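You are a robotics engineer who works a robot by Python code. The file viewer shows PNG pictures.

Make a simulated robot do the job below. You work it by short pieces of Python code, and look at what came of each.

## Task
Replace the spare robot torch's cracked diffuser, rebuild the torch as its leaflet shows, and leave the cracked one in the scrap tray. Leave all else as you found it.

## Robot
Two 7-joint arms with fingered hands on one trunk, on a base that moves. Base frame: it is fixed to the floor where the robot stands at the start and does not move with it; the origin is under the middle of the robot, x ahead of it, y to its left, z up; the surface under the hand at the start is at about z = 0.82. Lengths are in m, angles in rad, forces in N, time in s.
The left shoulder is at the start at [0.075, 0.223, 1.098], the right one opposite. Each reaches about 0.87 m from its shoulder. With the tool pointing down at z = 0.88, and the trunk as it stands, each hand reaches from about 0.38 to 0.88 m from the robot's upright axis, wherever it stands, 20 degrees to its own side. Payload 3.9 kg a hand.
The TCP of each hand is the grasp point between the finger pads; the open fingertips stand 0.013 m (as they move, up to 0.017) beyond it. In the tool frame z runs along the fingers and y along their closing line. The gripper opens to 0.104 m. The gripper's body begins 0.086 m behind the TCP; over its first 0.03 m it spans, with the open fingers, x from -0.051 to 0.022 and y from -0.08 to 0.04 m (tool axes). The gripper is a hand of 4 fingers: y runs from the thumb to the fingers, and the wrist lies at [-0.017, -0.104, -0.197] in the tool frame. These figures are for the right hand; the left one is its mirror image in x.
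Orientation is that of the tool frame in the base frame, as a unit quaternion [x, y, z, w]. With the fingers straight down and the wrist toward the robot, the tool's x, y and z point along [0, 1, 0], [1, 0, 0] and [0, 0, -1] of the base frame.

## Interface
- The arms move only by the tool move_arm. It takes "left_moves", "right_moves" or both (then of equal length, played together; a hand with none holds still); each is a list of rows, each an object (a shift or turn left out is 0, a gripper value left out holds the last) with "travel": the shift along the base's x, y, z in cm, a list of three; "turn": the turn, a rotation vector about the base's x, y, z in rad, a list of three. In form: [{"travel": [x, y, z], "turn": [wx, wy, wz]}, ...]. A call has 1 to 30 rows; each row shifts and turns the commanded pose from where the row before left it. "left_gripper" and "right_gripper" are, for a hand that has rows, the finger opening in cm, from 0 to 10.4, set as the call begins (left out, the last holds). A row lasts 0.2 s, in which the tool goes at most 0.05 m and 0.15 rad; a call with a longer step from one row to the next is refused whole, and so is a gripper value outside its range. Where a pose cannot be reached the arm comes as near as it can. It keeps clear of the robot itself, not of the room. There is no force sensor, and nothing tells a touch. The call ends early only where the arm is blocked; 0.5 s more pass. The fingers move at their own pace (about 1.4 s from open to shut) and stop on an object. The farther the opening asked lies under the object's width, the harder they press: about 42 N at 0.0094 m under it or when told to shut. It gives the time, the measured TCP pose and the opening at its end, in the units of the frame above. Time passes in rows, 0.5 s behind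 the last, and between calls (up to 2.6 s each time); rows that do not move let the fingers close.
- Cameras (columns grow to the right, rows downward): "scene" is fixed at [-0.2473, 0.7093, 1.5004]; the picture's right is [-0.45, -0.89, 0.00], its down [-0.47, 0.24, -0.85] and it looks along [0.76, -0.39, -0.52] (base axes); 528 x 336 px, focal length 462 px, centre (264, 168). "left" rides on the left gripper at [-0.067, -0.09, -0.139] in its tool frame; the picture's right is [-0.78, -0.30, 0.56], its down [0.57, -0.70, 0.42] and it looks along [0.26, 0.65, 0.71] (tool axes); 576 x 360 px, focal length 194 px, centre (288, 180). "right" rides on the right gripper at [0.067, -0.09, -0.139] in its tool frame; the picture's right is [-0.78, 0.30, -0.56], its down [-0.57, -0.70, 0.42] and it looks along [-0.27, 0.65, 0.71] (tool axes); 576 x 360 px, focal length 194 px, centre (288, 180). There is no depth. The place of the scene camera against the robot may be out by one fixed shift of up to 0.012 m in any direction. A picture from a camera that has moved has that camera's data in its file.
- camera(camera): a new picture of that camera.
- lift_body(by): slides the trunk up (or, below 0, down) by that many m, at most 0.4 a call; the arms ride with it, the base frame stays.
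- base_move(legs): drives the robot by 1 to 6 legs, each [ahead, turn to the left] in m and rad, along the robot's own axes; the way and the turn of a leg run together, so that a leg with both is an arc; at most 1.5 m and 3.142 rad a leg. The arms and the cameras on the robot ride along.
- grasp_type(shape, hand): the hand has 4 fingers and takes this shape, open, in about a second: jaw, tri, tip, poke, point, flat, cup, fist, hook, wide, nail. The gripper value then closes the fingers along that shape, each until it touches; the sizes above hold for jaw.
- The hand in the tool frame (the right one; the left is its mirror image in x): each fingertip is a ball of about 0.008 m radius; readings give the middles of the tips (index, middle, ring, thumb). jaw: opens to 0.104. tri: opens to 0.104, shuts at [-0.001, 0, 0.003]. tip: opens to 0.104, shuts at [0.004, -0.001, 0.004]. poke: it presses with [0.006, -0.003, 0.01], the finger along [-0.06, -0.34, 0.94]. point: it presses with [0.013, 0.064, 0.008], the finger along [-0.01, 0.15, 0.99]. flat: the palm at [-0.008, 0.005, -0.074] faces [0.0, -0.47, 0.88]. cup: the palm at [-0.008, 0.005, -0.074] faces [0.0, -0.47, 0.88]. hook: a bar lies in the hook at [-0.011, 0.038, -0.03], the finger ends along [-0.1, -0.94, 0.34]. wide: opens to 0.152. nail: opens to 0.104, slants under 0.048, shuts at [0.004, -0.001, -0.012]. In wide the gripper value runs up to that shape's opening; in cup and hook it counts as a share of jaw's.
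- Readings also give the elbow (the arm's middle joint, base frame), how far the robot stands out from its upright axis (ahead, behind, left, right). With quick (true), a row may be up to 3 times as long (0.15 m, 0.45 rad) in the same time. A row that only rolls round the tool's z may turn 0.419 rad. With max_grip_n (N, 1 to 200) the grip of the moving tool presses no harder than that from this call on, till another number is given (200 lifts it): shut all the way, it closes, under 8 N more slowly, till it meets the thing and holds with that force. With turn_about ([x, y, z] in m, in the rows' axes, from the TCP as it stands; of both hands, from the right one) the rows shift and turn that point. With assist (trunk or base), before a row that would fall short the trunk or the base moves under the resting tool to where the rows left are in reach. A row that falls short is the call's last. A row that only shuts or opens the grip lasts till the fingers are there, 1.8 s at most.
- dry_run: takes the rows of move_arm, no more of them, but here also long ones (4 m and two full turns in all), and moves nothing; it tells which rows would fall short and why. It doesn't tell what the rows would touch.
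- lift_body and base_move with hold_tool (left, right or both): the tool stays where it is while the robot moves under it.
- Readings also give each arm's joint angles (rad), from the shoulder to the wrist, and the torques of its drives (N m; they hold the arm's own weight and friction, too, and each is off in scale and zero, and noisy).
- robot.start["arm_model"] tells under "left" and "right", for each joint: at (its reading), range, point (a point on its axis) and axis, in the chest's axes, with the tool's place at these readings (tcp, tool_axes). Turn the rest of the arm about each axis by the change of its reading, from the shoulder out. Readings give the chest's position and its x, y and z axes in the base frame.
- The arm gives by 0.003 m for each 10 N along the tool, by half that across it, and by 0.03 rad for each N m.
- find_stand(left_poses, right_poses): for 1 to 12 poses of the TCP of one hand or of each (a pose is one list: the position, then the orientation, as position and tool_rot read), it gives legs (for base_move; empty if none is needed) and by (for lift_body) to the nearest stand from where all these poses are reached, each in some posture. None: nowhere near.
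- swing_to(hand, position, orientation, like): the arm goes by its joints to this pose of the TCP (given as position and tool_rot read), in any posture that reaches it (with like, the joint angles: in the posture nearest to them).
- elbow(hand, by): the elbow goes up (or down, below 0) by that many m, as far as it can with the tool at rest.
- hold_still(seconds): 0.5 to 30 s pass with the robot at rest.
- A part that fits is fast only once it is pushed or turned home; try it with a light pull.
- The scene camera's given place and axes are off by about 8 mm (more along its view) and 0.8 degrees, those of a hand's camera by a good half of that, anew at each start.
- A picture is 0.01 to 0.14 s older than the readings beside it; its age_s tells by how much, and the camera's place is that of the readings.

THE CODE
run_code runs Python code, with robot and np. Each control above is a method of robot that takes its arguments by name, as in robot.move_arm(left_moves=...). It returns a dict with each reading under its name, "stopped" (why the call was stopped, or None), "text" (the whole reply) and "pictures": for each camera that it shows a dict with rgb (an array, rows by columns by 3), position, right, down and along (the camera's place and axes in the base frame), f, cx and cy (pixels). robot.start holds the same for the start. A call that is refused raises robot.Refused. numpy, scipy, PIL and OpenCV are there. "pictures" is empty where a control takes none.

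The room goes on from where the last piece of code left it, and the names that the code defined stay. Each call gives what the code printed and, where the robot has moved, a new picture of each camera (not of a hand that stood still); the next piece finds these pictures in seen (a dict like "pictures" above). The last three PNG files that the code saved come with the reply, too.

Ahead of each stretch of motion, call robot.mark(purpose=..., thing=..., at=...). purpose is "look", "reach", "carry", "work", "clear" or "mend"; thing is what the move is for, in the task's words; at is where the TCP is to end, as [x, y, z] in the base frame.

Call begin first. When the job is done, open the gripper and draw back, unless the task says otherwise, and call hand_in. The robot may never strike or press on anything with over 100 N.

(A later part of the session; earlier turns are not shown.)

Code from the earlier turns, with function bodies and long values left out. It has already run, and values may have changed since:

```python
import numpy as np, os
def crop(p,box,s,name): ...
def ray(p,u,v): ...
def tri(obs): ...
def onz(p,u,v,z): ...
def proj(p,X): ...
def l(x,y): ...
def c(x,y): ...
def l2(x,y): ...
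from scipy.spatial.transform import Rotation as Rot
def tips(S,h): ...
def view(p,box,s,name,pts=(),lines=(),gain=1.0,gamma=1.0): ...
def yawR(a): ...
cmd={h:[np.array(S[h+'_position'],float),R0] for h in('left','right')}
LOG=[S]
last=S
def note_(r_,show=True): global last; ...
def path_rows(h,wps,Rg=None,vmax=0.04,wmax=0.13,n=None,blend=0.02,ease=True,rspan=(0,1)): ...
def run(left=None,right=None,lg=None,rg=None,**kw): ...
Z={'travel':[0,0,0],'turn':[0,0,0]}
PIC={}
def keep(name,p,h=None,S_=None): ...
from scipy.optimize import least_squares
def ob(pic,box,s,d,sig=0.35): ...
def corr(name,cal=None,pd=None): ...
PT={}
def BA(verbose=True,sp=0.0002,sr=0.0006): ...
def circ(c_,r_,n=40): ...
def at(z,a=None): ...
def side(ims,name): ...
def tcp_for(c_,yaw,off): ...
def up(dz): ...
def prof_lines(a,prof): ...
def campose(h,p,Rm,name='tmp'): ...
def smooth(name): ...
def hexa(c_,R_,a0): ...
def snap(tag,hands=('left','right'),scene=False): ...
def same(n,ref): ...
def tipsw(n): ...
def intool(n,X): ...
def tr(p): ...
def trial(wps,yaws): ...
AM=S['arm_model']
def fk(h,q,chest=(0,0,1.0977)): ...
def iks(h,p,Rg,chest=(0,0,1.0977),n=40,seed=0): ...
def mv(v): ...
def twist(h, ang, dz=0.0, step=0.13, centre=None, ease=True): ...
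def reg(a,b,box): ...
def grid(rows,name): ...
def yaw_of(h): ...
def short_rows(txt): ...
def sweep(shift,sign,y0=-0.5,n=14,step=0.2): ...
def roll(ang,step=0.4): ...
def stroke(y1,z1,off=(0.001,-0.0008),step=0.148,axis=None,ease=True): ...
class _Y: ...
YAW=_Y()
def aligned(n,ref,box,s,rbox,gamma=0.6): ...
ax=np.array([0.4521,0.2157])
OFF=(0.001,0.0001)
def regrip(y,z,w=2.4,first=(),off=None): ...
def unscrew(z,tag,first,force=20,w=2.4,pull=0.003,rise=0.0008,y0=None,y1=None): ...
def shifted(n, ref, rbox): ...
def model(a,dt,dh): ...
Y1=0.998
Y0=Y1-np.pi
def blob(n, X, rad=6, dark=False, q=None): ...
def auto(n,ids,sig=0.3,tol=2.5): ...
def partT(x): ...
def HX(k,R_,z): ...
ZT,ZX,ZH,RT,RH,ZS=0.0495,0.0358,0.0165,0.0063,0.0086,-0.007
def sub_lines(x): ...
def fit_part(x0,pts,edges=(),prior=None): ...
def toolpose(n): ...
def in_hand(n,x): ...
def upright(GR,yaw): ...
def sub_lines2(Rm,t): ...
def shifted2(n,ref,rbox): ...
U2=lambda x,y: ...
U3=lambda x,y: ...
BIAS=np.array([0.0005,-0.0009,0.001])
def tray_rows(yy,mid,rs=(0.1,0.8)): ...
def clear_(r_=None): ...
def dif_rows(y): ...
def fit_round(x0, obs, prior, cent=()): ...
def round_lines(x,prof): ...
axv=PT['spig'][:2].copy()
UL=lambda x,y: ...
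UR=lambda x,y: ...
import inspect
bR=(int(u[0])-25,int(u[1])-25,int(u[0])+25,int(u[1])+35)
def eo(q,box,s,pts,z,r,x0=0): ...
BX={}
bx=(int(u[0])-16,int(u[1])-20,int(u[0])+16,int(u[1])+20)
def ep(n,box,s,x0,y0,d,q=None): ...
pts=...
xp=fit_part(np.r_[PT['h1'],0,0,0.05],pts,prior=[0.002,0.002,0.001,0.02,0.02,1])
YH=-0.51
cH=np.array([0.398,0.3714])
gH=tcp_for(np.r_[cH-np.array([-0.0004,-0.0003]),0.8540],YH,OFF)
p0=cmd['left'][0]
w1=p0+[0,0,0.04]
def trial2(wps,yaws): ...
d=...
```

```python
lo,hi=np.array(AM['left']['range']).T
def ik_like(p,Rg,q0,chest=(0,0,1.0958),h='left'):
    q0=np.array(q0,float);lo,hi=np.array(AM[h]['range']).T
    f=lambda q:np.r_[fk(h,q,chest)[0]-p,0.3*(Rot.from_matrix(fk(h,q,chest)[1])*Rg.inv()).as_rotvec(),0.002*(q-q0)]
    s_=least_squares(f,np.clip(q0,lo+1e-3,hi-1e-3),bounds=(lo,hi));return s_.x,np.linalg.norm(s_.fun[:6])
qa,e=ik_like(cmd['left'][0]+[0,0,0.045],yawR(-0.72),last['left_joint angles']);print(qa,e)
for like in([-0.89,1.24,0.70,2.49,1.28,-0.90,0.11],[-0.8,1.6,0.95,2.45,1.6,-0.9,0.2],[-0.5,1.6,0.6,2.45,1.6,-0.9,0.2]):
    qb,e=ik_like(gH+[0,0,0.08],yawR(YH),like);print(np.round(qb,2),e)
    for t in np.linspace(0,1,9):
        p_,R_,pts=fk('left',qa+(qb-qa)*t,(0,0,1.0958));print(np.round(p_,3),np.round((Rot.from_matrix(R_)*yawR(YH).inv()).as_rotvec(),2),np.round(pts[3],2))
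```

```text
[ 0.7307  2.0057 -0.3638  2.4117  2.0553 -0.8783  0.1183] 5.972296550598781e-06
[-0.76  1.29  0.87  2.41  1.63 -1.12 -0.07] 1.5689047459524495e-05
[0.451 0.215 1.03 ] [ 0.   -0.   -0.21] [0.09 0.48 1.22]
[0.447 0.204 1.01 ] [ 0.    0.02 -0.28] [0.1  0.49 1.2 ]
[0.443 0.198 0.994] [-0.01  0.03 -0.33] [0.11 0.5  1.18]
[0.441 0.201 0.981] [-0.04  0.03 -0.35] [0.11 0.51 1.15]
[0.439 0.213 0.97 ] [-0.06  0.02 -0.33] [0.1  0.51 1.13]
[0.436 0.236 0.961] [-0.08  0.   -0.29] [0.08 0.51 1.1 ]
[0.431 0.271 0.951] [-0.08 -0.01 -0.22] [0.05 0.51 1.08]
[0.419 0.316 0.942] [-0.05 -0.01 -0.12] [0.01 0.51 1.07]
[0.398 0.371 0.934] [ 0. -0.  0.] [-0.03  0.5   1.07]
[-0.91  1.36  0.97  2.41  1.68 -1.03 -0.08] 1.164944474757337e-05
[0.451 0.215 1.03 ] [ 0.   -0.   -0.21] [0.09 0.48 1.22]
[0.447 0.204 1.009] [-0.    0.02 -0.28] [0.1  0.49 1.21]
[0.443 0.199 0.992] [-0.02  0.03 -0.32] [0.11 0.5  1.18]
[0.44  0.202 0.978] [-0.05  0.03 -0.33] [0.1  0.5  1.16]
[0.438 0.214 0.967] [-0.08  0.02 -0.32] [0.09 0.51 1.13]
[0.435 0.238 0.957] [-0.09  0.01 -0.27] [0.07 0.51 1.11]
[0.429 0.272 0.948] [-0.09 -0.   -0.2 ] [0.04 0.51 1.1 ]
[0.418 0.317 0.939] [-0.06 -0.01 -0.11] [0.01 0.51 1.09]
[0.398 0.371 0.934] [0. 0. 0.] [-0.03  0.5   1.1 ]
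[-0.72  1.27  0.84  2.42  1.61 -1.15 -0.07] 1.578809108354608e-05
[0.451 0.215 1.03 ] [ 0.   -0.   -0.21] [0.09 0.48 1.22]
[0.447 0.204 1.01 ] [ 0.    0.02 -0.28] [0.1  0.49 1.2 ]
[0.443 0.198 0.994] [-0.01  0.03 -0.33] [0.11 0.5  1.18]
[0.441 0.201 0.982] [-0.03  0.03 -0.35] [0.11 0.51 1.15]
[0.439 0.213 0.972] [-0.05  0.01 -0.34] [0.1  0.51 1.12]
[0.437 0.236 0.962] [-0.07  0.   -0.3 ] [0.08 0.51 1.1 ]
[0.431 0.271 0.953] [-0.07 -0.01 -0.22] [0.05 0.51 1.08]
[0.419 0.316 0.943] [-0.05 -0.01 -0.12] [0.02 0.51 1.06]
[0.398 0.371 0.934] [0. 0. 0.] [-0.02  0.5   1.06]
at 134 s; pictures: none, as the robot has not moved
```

```python
qa,e=ik_like(cmd['left'][0]+[0,0,0.055],yawR(-0.72),last['left_joint angles']);print(qa,e)
for tgt,like in(([0.41,0.335,1.02],[-0.6,1.8,0.85,2.45,1.7,-0.9,0.2]),([0.40,0.365,1.02],[-0.6,1.8,0.85,2.45,1.7,-0.9,0.2]),([0.42,0.31,1.02],[-0.6,1.85,0.85,2.45,1.7,-0.9,0.2])):
    qb,e=ik_like(np.array(tgt),yawR(YH),like);print(np.round(qb,2),e)
    for t in np.linspace(0,1,9):
        p_,R_,pts=fk('left',qa+(qb-qa)*t,(0,0,1.0958));print(np.round(p_,3),np.round((Rot.from_matrix(R_)*yawR(YH).inv()).as_rotvec(),2),np.round(pts[3],2))
print(LOG[58]['text'][:300], LOG[58]['t']-LOG[57]['t'])
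```

```text
[ 0.7464  2.0003 -0.3483  2.3966  2.0756 -0.9076  0.1164] 6.966819146907926e-06
[-0.67  1.46  1.05  2.39  1.8  -1.23  0.09] 1.2510680088874546e-05
[0.451 0.215 1.04 ] [ 0.   -0.   -0.21] [0.09 0.48 1.22]
[0.446 0.205 1.03 ] [ 0.01  0.02 -0.26] [0.1  0.49 1.21]
[0.442 0.2   1.023] [ 0.    0.03 -0.29] [0.11 0.5  1.19]
[0.439 0.202 1.019] [-0.01  0.03 -0.3 ] [0.11 0.5  1.17]
[0.436 0.212 1.017] [-0.03  0.03 -0.29] [0.1  0.51 1.15]
[0.434 0.23  1.017] [-0.04  0.02 -0.25] [0.09 0.51 1.13]
[0.43  0.258 1.017] [-0.04  0.01 -0.19] [0.07 0.51 1.12]
[0.422 0.293 1.018] [-0.03  0.   -0.1 ] [0.04 0.51 1.11]
[0.41  0.335 1.02 ] [0. 0. 0.] [0.01 0.51 1.1 ]
[-0.69  1.39  1.09  2.35  1.83 -1.28 -0.  ] 1.4863761585222692e-05
[0.451 0.215 1.04 ] [ 0.   -0.   -0.21] [0.09 0.48 1.22]
[0.446 0.205 1.03 ] [ 0.01  0.02 -0.27] [0.1  0.49 1.21]
[0.442 0.201 1.024] [ 0.    0.03 -0.31] [0.11 0.5  1.19]
[0.44  0.205 1.02 ] [-0.02  0.03 -0.33] [0.11 0.5  1.17]
[0.437 0.218 1.019] [-0.03  0.02 -0.31] [0.1  0.51 1.14]
[0.434 0.241 1.018] [-0.05  0.01 -0.27] [0.08 0.51 1.12]
[0.429 0.274 1.018] [-0.05  0.   -0.2 ] [0.06 0.51 1.11]
[0.418 0.316 1.019] [-0.04 -0.   -0.11] [0.03 0.51 1.09]
[0.4   0.365 1.02 ] [0. 0. 0.] [-0.    0.51  1.09]
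[-0.65  1.53  1.01  2.41  1.78 -1.18  0.17] 1.0799794261551466e-05
[0.451 0.215 1.04 ] [ 0.   -0.   -0.21] [0.09 0.48 1.22]
[0.447 0.206 1.03 ] [ 0.01  0.02 -0.25] [0.1  0.49 1.21]
[0.443 0.202 1.023] [ 0.01  0.03 -0.27] [0.1  0.49 1.2 ]
[0.44  0.202 1.018] [-0.    0.03 -0.28] [0.1  0.5  1.18]
[0.437 0.209 1.016] [-0.02  0.03 -0.26] [0.1  0.5  1.16]
[0.435 0.224 1.015] [-0.03  0.02 -0.23] [0.09 0.51 1.15]
[0.433 0.246 1.016] [-0.03  0.01 -0.17] [0.07 0.51 1.13]
[0.428 0.275 1.017] [-0.02  0.01 -0.09] [0.05 0.51 1.12]
[0.42 0.31 1.02] [0. 0. 0.] [0.03 0.51 1.12]
t: 115.7
left_position: [0.6011, 0.1251, 0.9406]
left_tool_rot: [0.978, 0.207, 0.003, 0.0]
left_grip_width: 0.0122
left_shape: tri
left_fingertips: [[-0.0087, 0.0136, 0.004], [0.0106, 0.0115, 0.0038], [0.0297, -0.0053, -0.0644], [-0.0003, -0.0153, 0.0025]]
left_joint angles: [1.702, 1.246, -1.604, 1 1.7000000000000028
at 134 s; pictures: none, as the robot has not moved
```

```python
robot.mark(purpose='clear',thing='new diffuser',at=[0.4507,0.2155,1.046])
r=run(left=[Z,up(0.012),up(0.028),up(0.02)],lg=3.0)
snap('56',scene=False)
qa=np.array(r['left_joint angles'])
tgt=np.array([0.403,0.355,1.03])
qb,e=ik_like(tgt,yawR(YH),[-0.68,1.45,1.05,2.39,1.8,-1.23,0.05]);print(np.round(qb,2),e)
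zs=[fk('left',qa+(qb-qa)*t,(0,0,1.0958))[0][2] for t in np.linspace(0,1,20)];print(min(zs))
qL=corr('L56');qR=shifted('R56','R6',(131,105,160,120))
u2=proj(qL,np.r_[axv,0.985]);bL=(int(u2[0])-25,int(u2[1])-25,int(u2[0])+25,int(u2[1])+25)
side([view(qR,bR,12,None,gamma=0.7),view(qL,bL,14,None,gamma=0.7)],'a.png')
assert min(zs)>1.02
robot.mark(purpose='reach',thing='tip holder',at=[float(v) for v in gH])
r=robot.swing_to(hand='left',position=[float(v) for v in tgt],orientation=[float(v) for v in yawR(YH).as_quat()],like=[float(v) for v in qb])
cmd['left']=[tgt.copy(),yawR(YH)];note_(r);print(r['left_joint angles'])
rows=path_rows('left',[gH+[0,0,0.085],gH+[0,0,0.02]],None,vmax=0.04,blend=0.03)
print(len(rows),robot.dry_run(left_moves=rows+[up(-0.02)])['text'].split('\n')[0])
snap('57');auto('L57',['bNL','bNR','peg','h2'],tol=4)
```

```text
# 71 t 136.1 stopped None pics []
  left [0.4507, 0.2153, 1.047] err mm [-0.  -0.2  1.5] rot [ 0.002 -0.004 -0.006] w 0.032 elbow [0.087, 0.484, 1.2241]
  right [0.5195, 0.0001, 1.0837] err mm [-0.5  0.1 -1.3] rot [-0.001 -0.002  0.   ] w 0.014 elbow [0.33, -0.3729, 1.1512]
L56 tcp_s [0.4502 0.2155 1.0476] -cmd [-0.5  0.1  2.1] [ 0.0022 -0.0053 -0.0066]
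R56 tcp_s [0.5195 0.0005 1.0842] -cmd [-0.5  0.5 -0.8] [ 0.0002 -0.0019  0.0001]
[-0.67  1.42  1.1   2.35  1.84 -1.29  0.04] 2.2233458539399874e-06
1.0263935106664364
# 72 t 139.0 stopped None pics []
  left [0.4028, 0.3559, 1.0299] err mm [-0.2  0.9 -0.1] rot [-0.003  0.001 -0.002] w 0.032 elbow [0.0072, 0.5053, 1.0885]
  right [0.5196, 0.0001, 1.084] err mm [-0.4  0.1 -1. ] rot [-0.001 -0.002  0.   ] w 0.0141 elbow [0.3326, -0.3768, 1.1505]
[-0.618, 1.407, 1.063, 2.351, 1.831, -1.318, 0.04]
6 every row is in reach
L57 tcp_s [0.4034 0.3562 1.0302] -cmd [0.4 1.2 0.2] [-0.0013  0.0005 -0.0026]
R57 tcp_s [0.5196 0.0005 1.0845] -cmd [-0.4  0.5 -0.5] [ 0.0002 -0.0019  0.0002]
L57 bNL [-0.42 -0.17]; L57 bNR [-0.44 -0.1 ]; L57 peg [-0.28 -0.02]; L57 h2 [-0.46 -0.22];
at 139 s; pictures: scene, left, a.png
```

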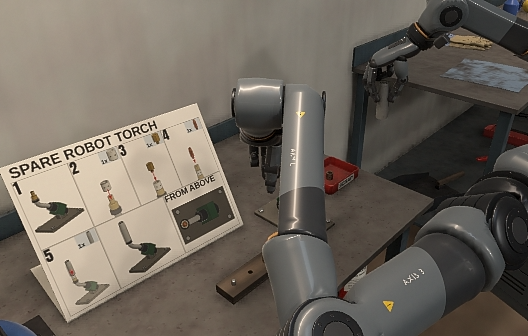

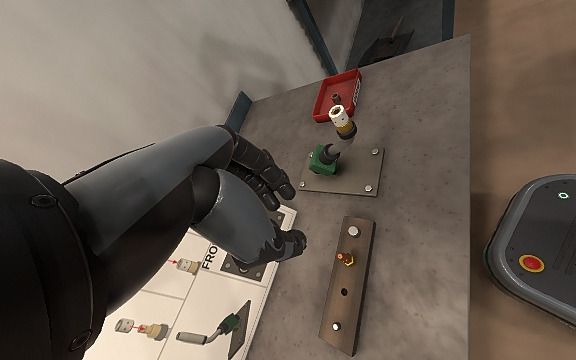

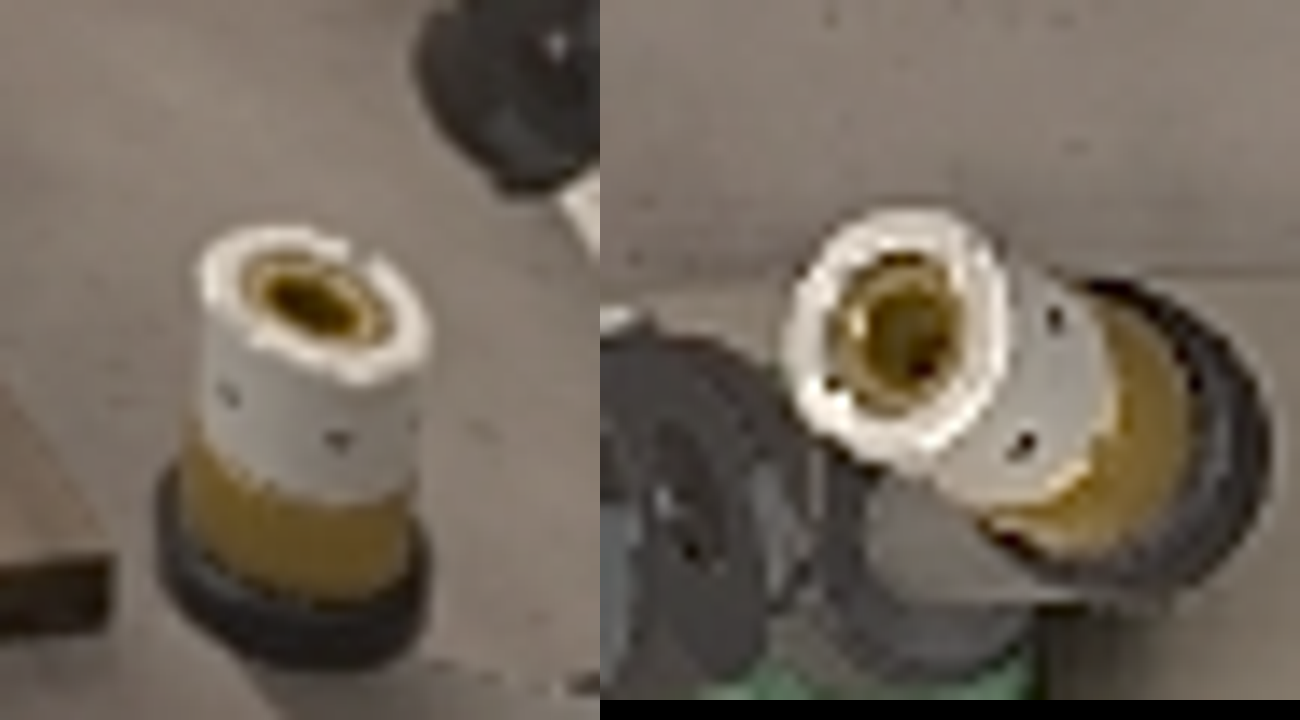

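```python
BA(verbose=False,sp=0.0006,sr=0.0012)
tp=np.array(last['left_fingertips']);print(tp)
W=gH+yawR(YH).apply(tp);print(W,[round(float(np.linalg.norm(w[:2]-PT['peg'][:2])),4) for w in W])
assert min(np.linalg.norm(w[:2]-PT['peg'][:2]) for w in W)>0.0205
rows=path_rows('left',[gH+[0,0,0.085],gH],None,vmax=0.036,blend=0.03);print([np.round(w['travel'],1) for w in rows])
r=run(left=rows,lg=2.8)
print(r['left_joint angles'],r['left_fingertips'])
snap('58');auto('L58',['bNL','bNR','peg','h2'],tol=4);BA(verbose=False,sp=0.0006,sr=0.0012)
qL=corr('L58');u=proj(qL,PT['h1']+[0,0,0.02]);bL=(int(u[0])-45,int(u[1])-35,int(u[0])+35,int(u[1])+35);print(bL)
qR=shifted('R58','R6',(160,110,205,150));bx=(70,40,120,95)
side([view(qL,bL,12,None,lines=sub_lines(xp),gamma=0.6),view(qR,bx,14,None,lines=sub_lines(xp),gamma=0.6)],'a.png')
print(intool('L58',xp[:3]))
```

```text
[[-0.0091  0.0232  0.0038]
 [ 0.0103  0.0223  0.0033]
 [ 0.0299 -0.0068 -0.0535]
 [-0.0006 -0.0247  0.0019]]
[[0.4136 0.3516 0.8502]
 [0.4223 0.369  0.8507]
 [0.4065 0.4003 0.9075]
 [0.376  0.3824 0.8521]] [0.0222, 0.0407, 0.0712, 0.0645]
[array([-0.1,  0.3, -1.6]), array([-0.2,  0.5, -3.1]), array([-0.2,  0.5, -3.1]), array([-0.1,  0.2, -3.2]), array([-0. ,  0. , -3.2]), array([ 0. ,  0. , -2.4]), array([ 0. ,  0. , -1.1])]
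# 73 t 140.8 stopped None pics []
  left [0.3981, 0.3693, 0.8529] err mm [ 0.3 -1.6 -1.1] rot [-0.001  0.002 -0.002] w 0.0298 elbow [-0.0338, 0.4911, 1.0567]
  right [0.5196, 0.0002, 1.0838] err mm [-0.4  0.2 -1.2] rot [-0.001 -0.002  0.   ] w 0.0141 elbow [0.3326, -0.3768, 1.1505]
[-0.792, 1.279, 0.614, 2.402, 1.445, -0.93, -0.105] [[-0.0091, 0.021, 0.0033], [0.0108, 0.0211, 0.0025], [0.0301, -0.0062, -0.0532], [-0.0003, -0.0229, 0.0025]]
L58 tcp_s [0.3982 0.3704 0.8536] -cmd [ 0.4 -0.5 -0.4] [ 0.0009  0.0028 -0.0024]
R58 tcp_s [0.5196 0.0006 1.0843] -cmd [-0.4  0.6 -0.7] [ 0.0002 -0.002   0.0002]
L58 bNL [-0.29 -1.24]; L58 bNR [-0.59 -1.35]; L58 peg [-0.45 -1.5 ]; L58 h2 [-0.55 -1.03]; 
(235, 178, 315, 248)
[0.0001 0.0003 0.0126]
at 141 s; pictures: scene, left, a.png
```

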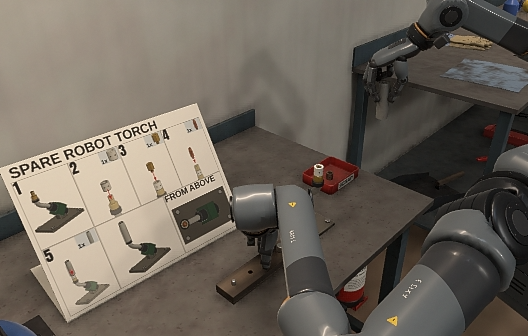

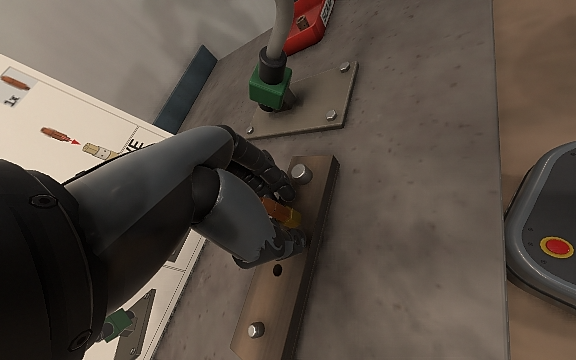

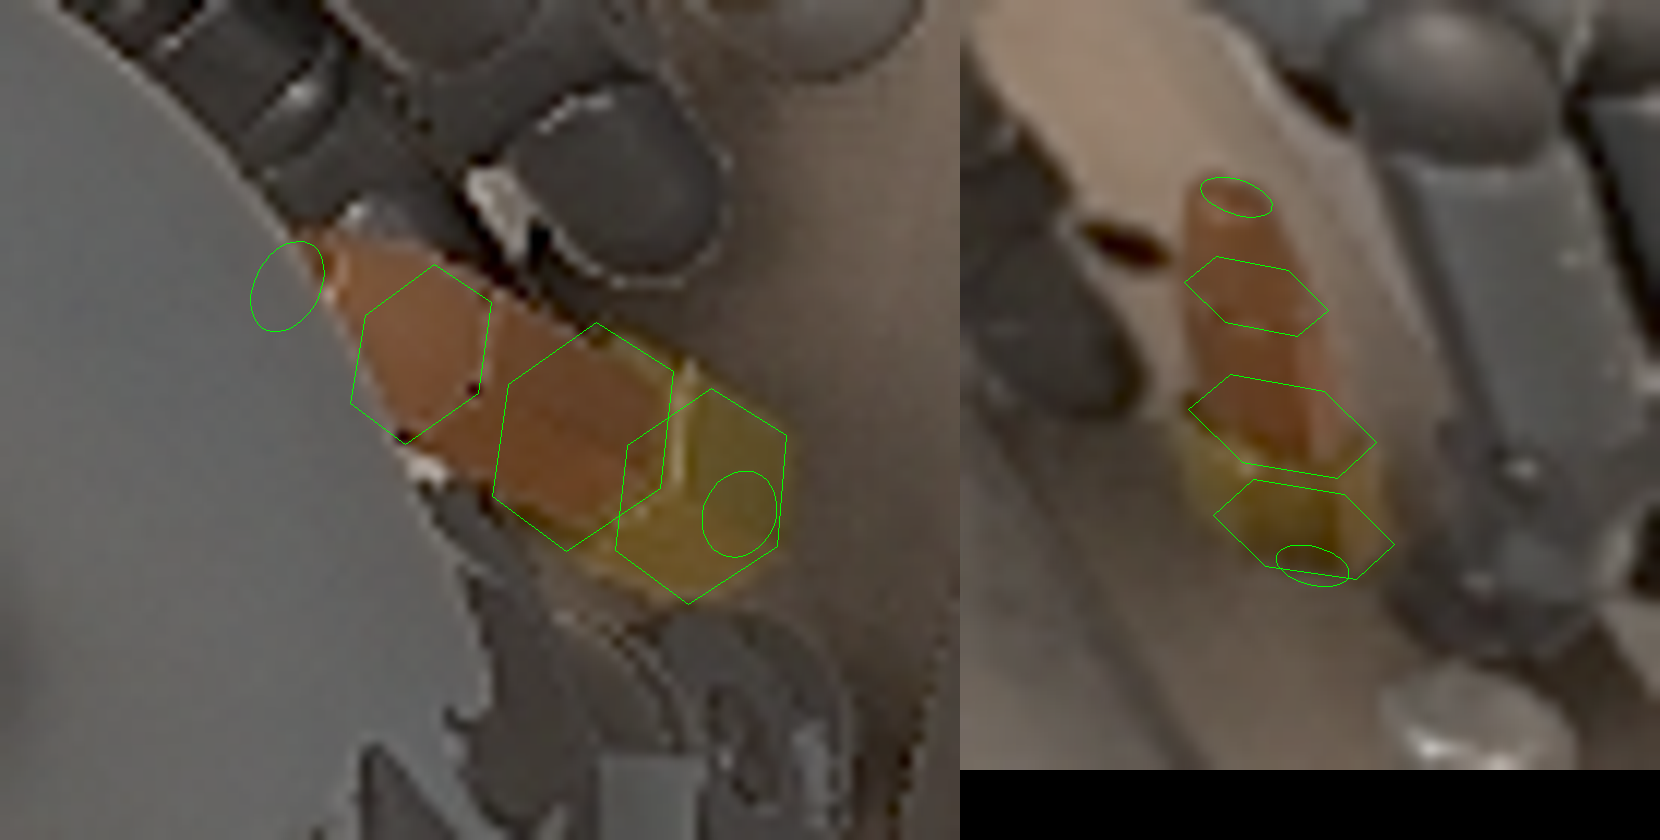

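```python
r=run(left=[mv([-0.0005,-0.0009,0.001]),Z,Z],lg=0,max_grip_n=20)
print(r['left_fingertips'])
snap('59');auto('L59',['bNL','bNR','peg','h2'],tol=4);BA(verbose=False,sp=0.0006,sr=0.0012)
qL=corr('L59');qR=shifted('R59','R6',(160,110,205,150))
side([view(qL,bL,12,None,lines=sub_lines(xp),gamma=0.6),view(qR,bx,14,None,lines=sub_lines(xp),gamma=0.6)],'a.png')
print(intool('L59',xp[:3]))
print(LOG[49]['left_fingertips'])
```

```text
# 74 t 141.8 stopped None pics []
  left [0.3984, 0.369, 0.8541] err mm [ 1.1 -1.  -0.9] rot [-0.003  0.001 -0.002] w 0.0114 elbow [-0.0338, 0.4911, 1.0567]
  right [0.5196, -0.0, 1.0836] err mm [-0.4 -0.  -1.4] rot [-0.001 -0.002  0.   ] w 0.0141 elbow [0.3326, -0.3768, 1.1505]
[[-0.0076, 0.0127, 0.0044], [0.0105, 0.0108, 0.0038], [0.0301, -0.0062, -0.0532], [0.0001, -0.0169, 0.0029]]
L59 tcp_s [0.3984 0.3697 0.8549] -cmd [ 1.1 -0.2 -0.1] [-0.0005 -0.     -0.0022]
R59 tcp_s [0.5196 0.0004 1.0841] -cmd [-0.4  0.4 -0.9] [ 0.0003 -0.0019  0.0001]
L59 bNL [-0.18 -0.72]; L59 bNR [-0.67 -1.13]; L59 peg [-0.08 -1.05]; L59 h2 [ 0.3  -1.21]; 
[ 0.0004 -0.0001  0.0144]
[[-0.0075, 0.0118, 0.0042], [0.0118, 0.0104, 0.0025], [0.0304, -0.0049, -0.0641], [-0.0009, -0.0109, 0.0028]]
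at 142 s; pictures: scene, left, a.png
```

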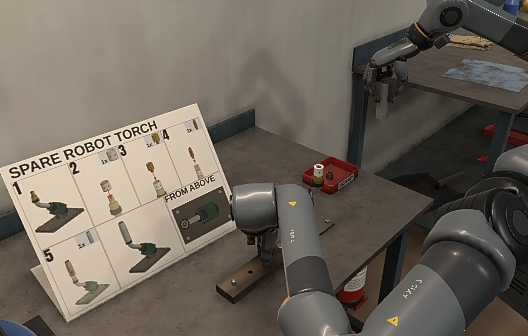

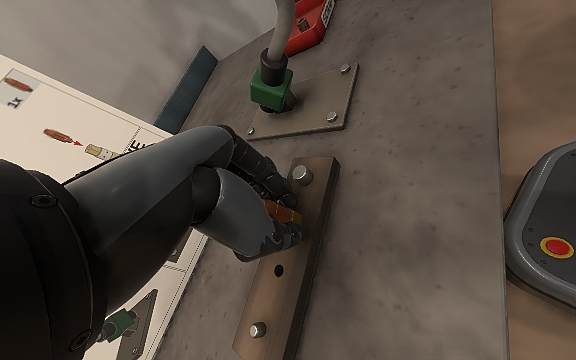

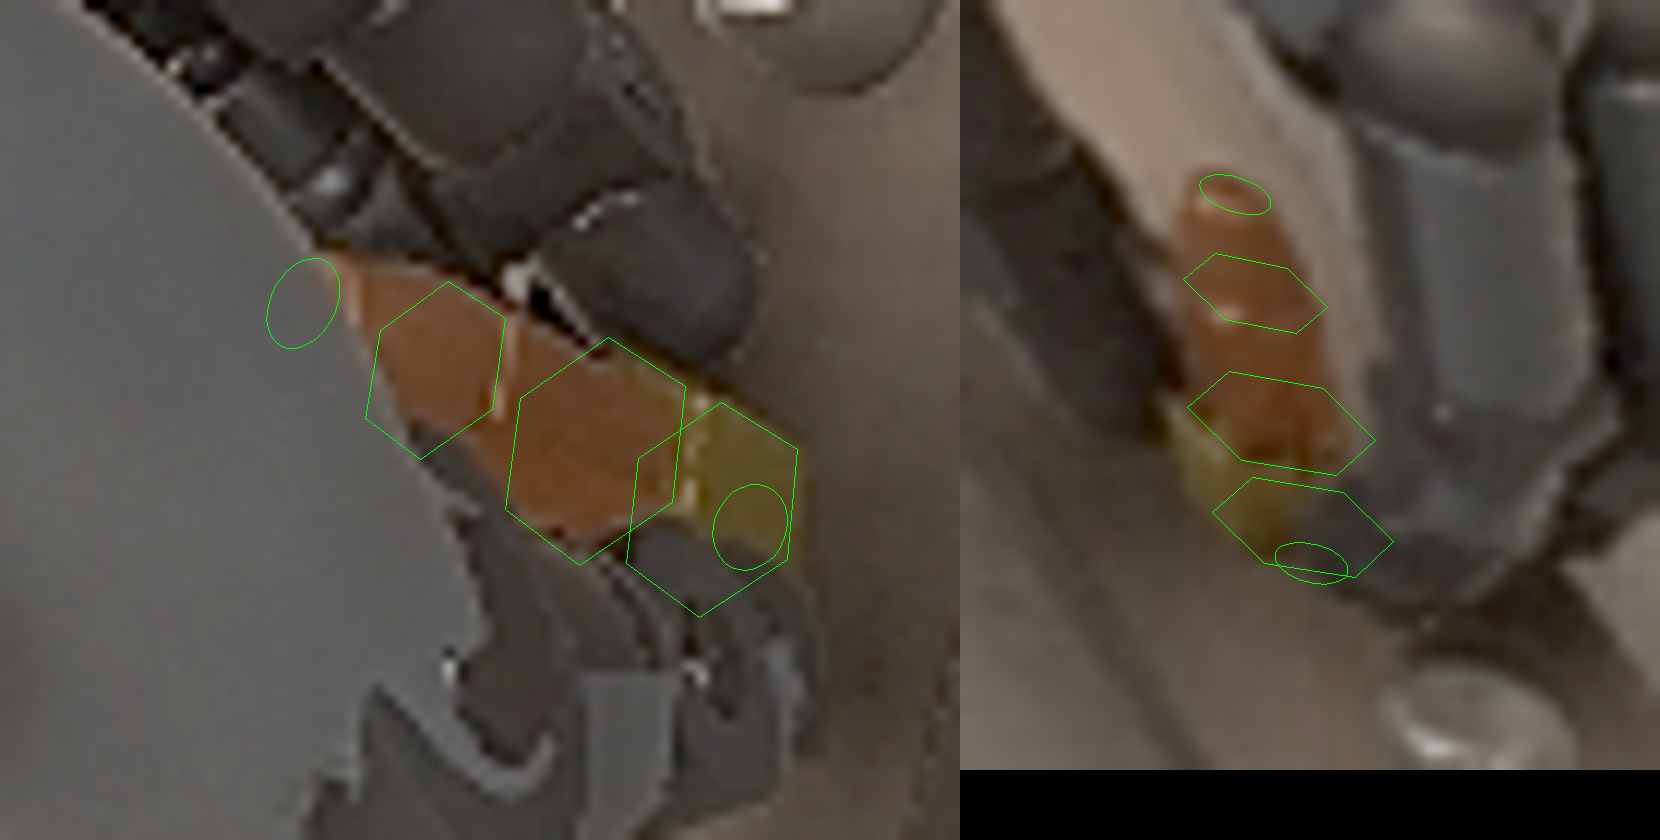

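```python
for n,p in PIC.items():
    if n[0]=='L' and 'cmd' in p:
        v=p['cmd'][1].apply([0,1,0]);y=np.arctan2(v[1],v[0])
        if y>0.9 or (abs(y+0.35)<0.06): print(n,np.round(p['cmd'][0],4),round(y,2))
hov=tcp_for(np.r_[axv-np.array([0.0008,-0.0012]),1.0195],1.0,OFF)
p0=cmd['left'][0]
wps=[p0+[0,0,0.05],np.array([0.435,0.30,1.045]),hov+[0,0,0.025],hov]
for rs in[(0.15,0.9),(0.4,0.95),(0.55,0.95),(0.65,1.0)]:
    rows=path_rows('left',wps,yawR(1.0),vmax=0.04,wmax=0.14,blend=[0.04,0.04,0.015],rspan=rs)
    print(rs,len(rows),robot.dry_run(left_moves=rows[:30])['text'].split('\n')[0][:200])
```

```text
L33 [0.4508 0.2156 1.0143] -0.3
L34 [0.452  0.2162 1.0143] 1.0
L35 [0.452  0.2162 1.0155] 1.0
L36 [0.448 0.232 1.036] -0.35
L37 [0.3944 0.3739 0.8701] -0.35
L38 [0.3952 0.3719 0.8571] -0.35
L39 [0.3952 0.3719 0.8535] -0.35
L40 [0.3952 0.3719 0.8542] -0.35
L48 [0.3682 0.4574 0.8895] -0.4
L49 [0.3695 0.4569 0.8544] -0.4
L50 [0.3686 0.4554 0.8544] -0.4
L51 [0.3686 0.4554 0.8804] -0.4
(0.15, 0.9) 16 left hand would fall short: row 6, 7, 8, 9, 10, 11, 12, 13, 14 (row 6: joint 1, 4 at its end (1 is at the shoulder); short by 0.018 m and 0.122 rad; another posture of the arm reaches the last pose; w
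(0.4, 0.95) 22 every row is in reach
(0.55, 0.95) 29 every row is in reach
(0.65, 1.0) 33 every row is in reach
at 142 s; pictures: scene
```

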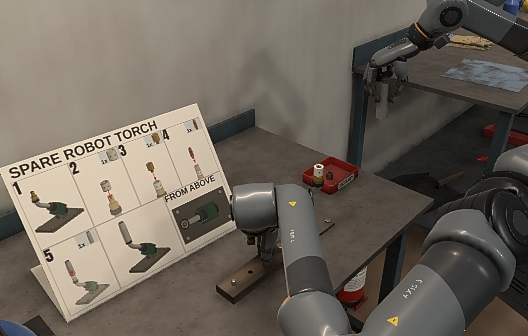

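```python
ims=[]
for t in['33','35','36']:
    q=corr('L'+t);u=proj(q,np.r_[axv,1.0]);b=(int(u[0])-40,int(u[1])-35,int(u[0])+35,int(u[1])+30)
    row=[view(q,b,7,None,gamma=0.6),view(PIC['R'+t],(115,40,180,105),7,None,gamma=0.6)]
    if 'C'+t in PIC:
        qc=corr('C'+t);u=proj(qc,np.r_[axv,1.0]);row.append(view(qc,(int(u[0])-30,int(u[1])-35,int(u[0])+30,int(u[1])+30),7,None,gamma=0.6))
    ims.append(row)
grid(ims,'a.png')
```

```text
at 142 s; pictures: a.png
```

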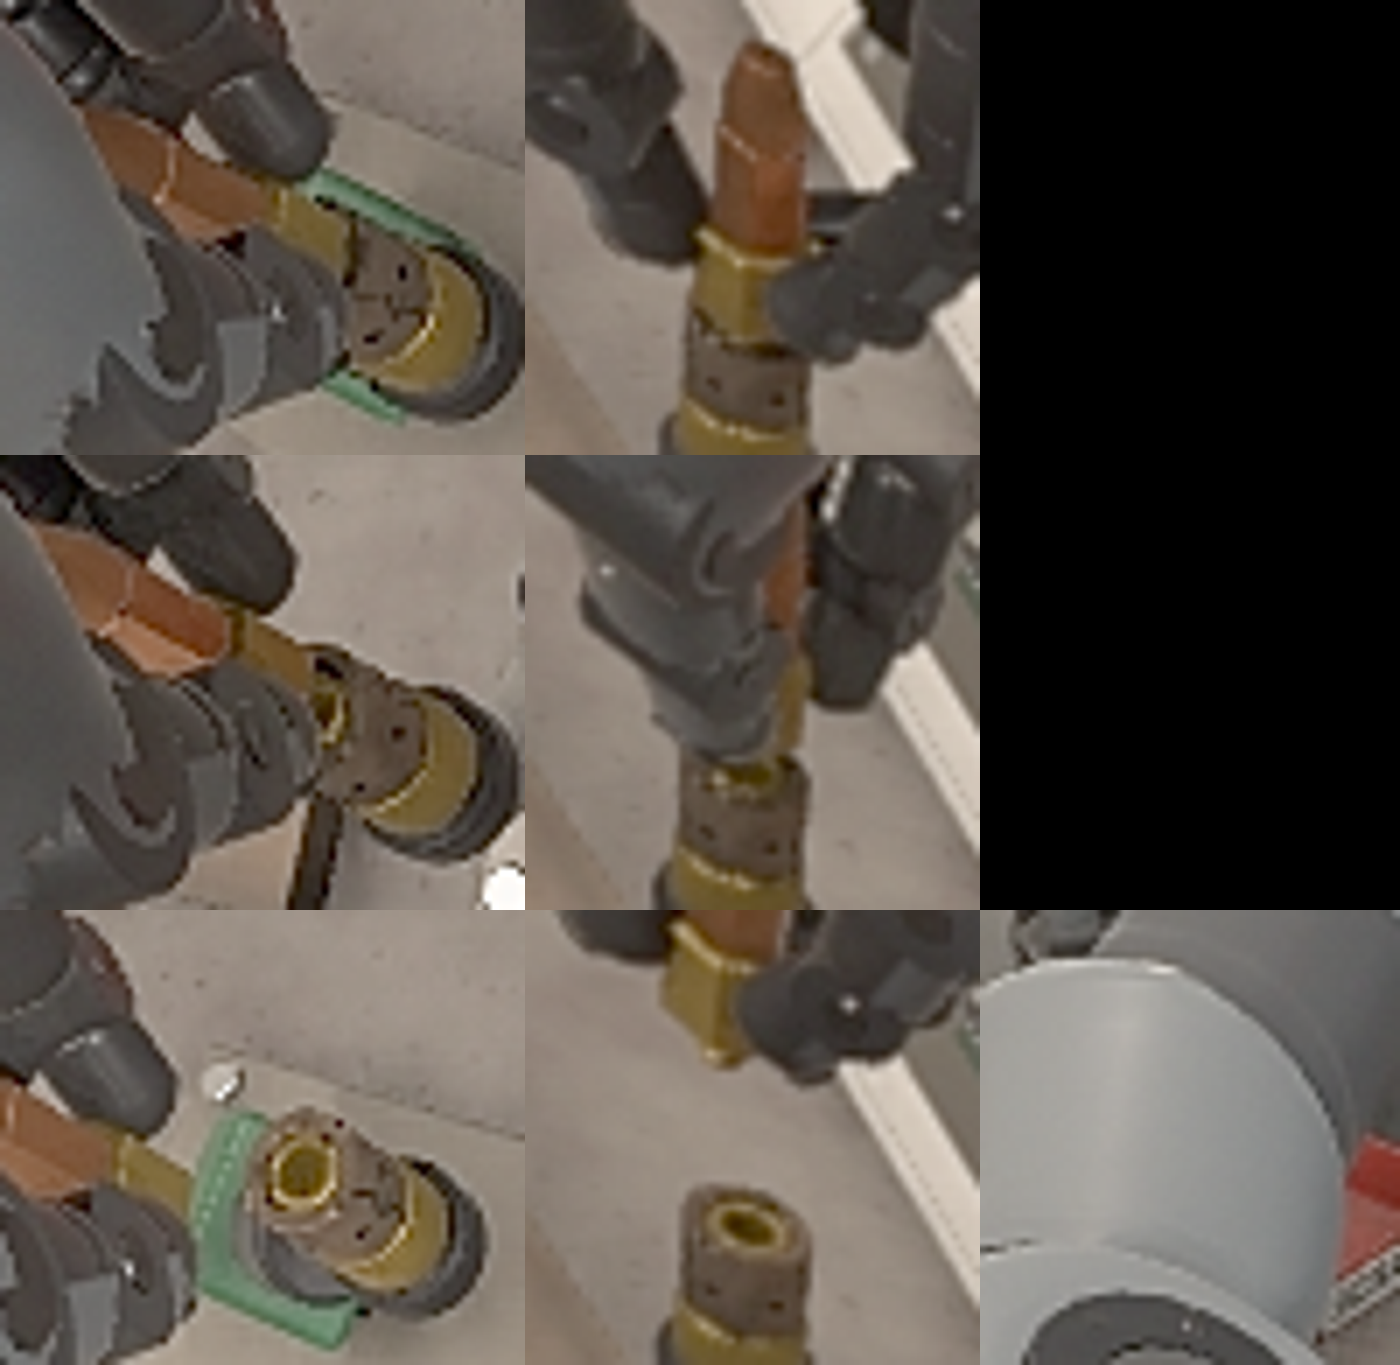

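```python
p0=cmd['left'][0].copy()
h1_=tcp_for(np.r_[axv-np.array([0.0005,-0.0008]),1.033],-0.3,OFF)
robot.mark(purpose='carry',thing='tip holder with contact tip',at=[float(axv[0]),float(axv[1]),1.011])
sv=[cmd['left'][0].copy(),cmd['left'][1]]
cmd['left'][0]=p0+[0,0,0.012]
rows=[up(0.004),up(0.008)]+path_rows('left',[p0+[0,0,0.08],np.array([0.432,0.29,1.045]),h1_],yawR(-0.3),vmax=0.042,blend=[0.05,0.04],rspan=(0.3,1))
cmd['left']=sv
print(len(rows),robot.dry_run(left_moves=rows)['text'].split('\n')[0][:200])
P=p0+np.cumsum([np.array(w['travel'])/100 for w in rows],0);print(np.round(P,3))
r=run(left=rows);print(r['left_joint angles'],r['left_fingertips'])
snap('60');auto('L60',['bNL','bNR','peg','h1','h2'],tol=4);BA(verbose=False,sp=0.0006,sr=0.0012)
qL=corr('L60');qR=shifted('R60','R6',(131,98,160,120))
GR0,GT0=in_hand('L59',xp)
Tp,Tr=toolpose('L60');Rp=Tr*GR0;a=Rp.apply([0,0,1]);e1=Rp.apply([1,0,0])
x60=np.r_[Tp+Tr.apply(GT0),-a[1],a[0],np.arctan2(e1[1],e1[0])];print(x60)
u=proj(qL,x60[:3]+[0,0,0.015]);bL=(int(u[0])-40,int(u[1])-25,int(u[0])+45,int(u[1])+35);bR2=(122,22,172,97);print(bL)
side([view(qL,bL,13,None,gamma=0.6),view(qR,bR2,13,None,gamma=0.6)],'a.png')
Ls=sub_lines(x60)+[circ(np.r_[axv,0.9938],0.0093),circ(np.r_[axv,0.9938],0.0042)]
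side([view(qL,bL,13,None,lines=Ls,gamma=0.6),view(qR,bR2,13,None,lines=Ls,gamma=0.6)],'b.png')
```

```text
10 every row is in reach
[[0.397 0.37  0.859]
 [0.397 0.37  0.867]
 [0.397 0.37  0.888]
 [0.399 0.365 0.929]
 [0.407 0.347 0.966]
 [0.417 0.324 0.999]
 [0.428 0.298 1.029]
 [0.439 0.26  1.04 ]
 [0.447 0.23  1.035]
 [0.451 0.216 1.033]]
# 75 t 144.3 stopped None pics []
  left [0.4485, 0.2152, 1.0348] err mm [-2.  -0.6  1.8] rot [ 0.001 -0.002  0.002] w 0.0066 elbow [0.0902, 0.493, 1.1985]
  right [0.5197, 0.0001, 1.0836] err mm [-0.3  0.1 -1.4] rot [-0.001 -0.002  0.   ] w 0.0137 elbow [0.3329, -0.3795, 1.1522]
[-0.487, 1.878, 0.855, 2.473, 1.604, -1.052, 0.784] [[-0.0076, 0.0127, 0.0044], [0.0107, 0.0059, 0.003], [0.0307, -0.0042, -0.0642], [0.0002, -0.0136, 0.0022]]
L60 tcp_s [0.4482 0.2163 1.0352] -cmd [-2.4  0.5  2.2] [ 0.0018 -0.0019  0.0011]
R60 tcp_s [0.5197 0.0005 1.0841] -cmd [-0.3  0.5 -0.9] [ 0.0001 -0.002   0.0001]
L60 bNL [0.02 0.34]; L60 bNR [0.21 0.41]; L60 peg [0.01 0.61]; 
[ 0.4486  0.2165  1.0208 -0.0012 -0.0185  0.2311]
(245, 190, 330, 250)
at 144 s; pictures: scene, left, a.png, b.png
```

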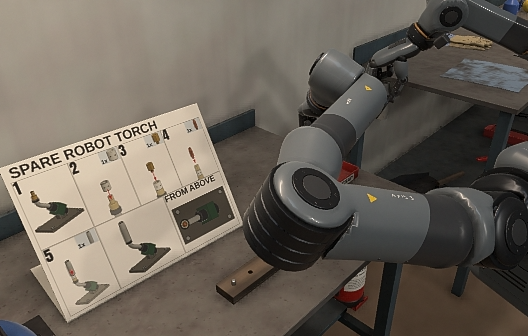

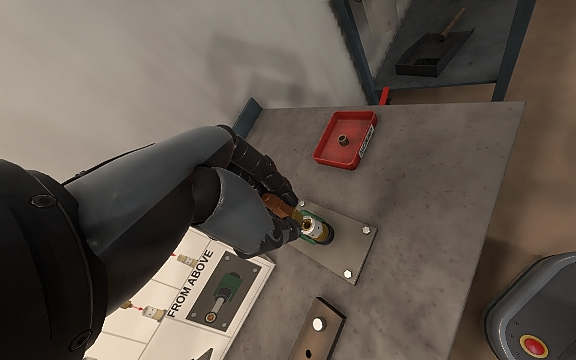

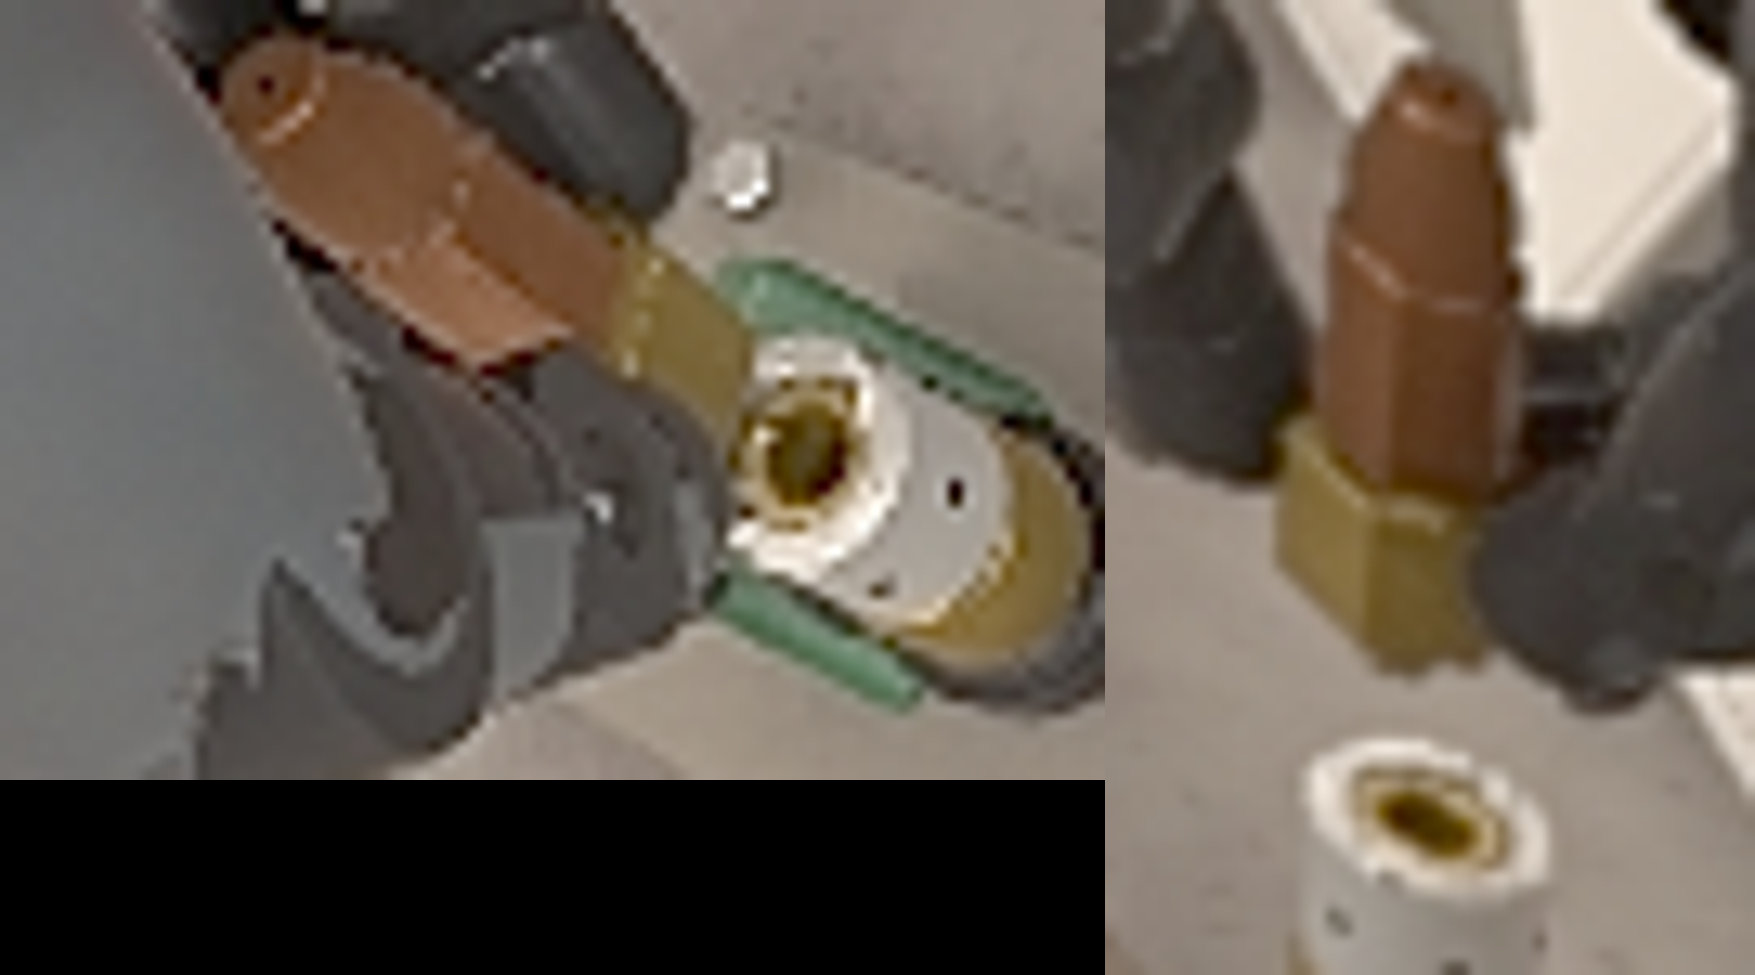

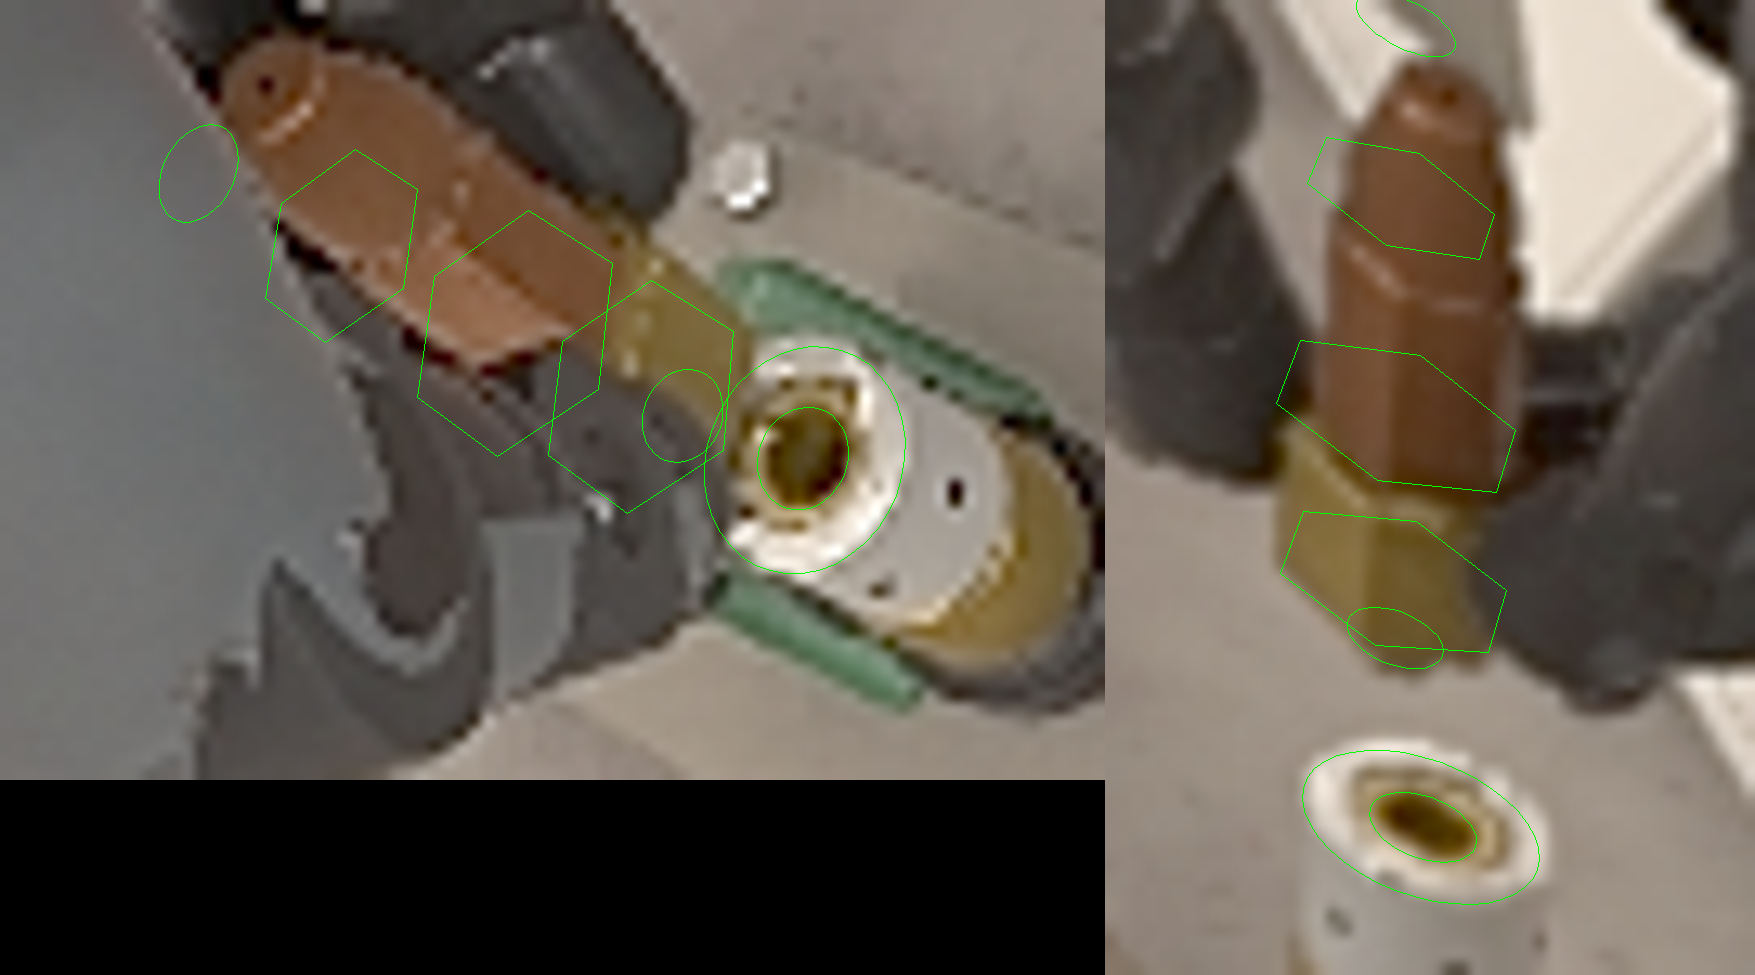

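```python
pts=ep('L60',bL,13,0,0,[((267,85),[0,0,ZT]),((652,240),HX(4,RH,ZH)),((632,380),HX(3,RH,ZH)),((755,330),HX(4,RH,0)),((483,152),HX(4,RT,ZX)),((452,247),HX(3,RT,ZX)),((572,332),HX(3,RT,ZH)),((482,372),HX(2,RT,ZH))],q=qL)
pts+=ep('R60',bR2,13,1105,0,[((1445,93),[0,0,ZT]),((1280,432),HX(3,RH,ZH)),((1368,510),HX(4,RH,ZH)),((1275,560),HX(3,RH,0)),((1368,660),HX(4,RH,0)),((1485,662),HX(5,RH,0)),((1333,235),HX(3,RT,ZX)),((1405,298),HX(4,RT,ZX)),((1497,303),HX(5,RT,ZX))],q=qR)
xf=fit_part(x60,pts,prior=[0.005,0.005,0.005,0.3,0.3,0.5]);print(xf)
GR,GT=in_hand('L60',xf);print(GR.as_matrix(),GT)
Ls=sub_lines(xf)
side([view(qL,bL,13,None,lines=Ls,gamma=0.6),view(qR,bR2,13,None,lines=Ls,gamma=0.6)],'b.png')
```

```text
[-0.6 -0.5 -1.7  1.8 -5.5 -3.1 -1.5  1.8 -2.6 -3.3 -2.5 -3.6  4.6  4.1
  6.9  2.9 -2.2  0.3  1.7 -3.1  1.6 -0.2  2.4  3.  -0.3 -1.3 -0.2  2.7
 -1.5 -2.2 -2.5 -0.  -1.2  4.4  0.1 -0.2 -0.   0.4  0.  -0.3] sd [0.0001 0.0002 0.0001 0.0051 0.0044 0.0169]
[ 0.449   0.2156  1.0208  0.1101 -0.0071  0.0889]
[[ 0.3774  0.9201 -0.105 ]
 [ 0.926  -0.3766  0.0274]
 [-0.0144 -0.1076 -0.9941]] [-0.0003  0.0006  0.0144]
at 144 s; pictures: b.png
```

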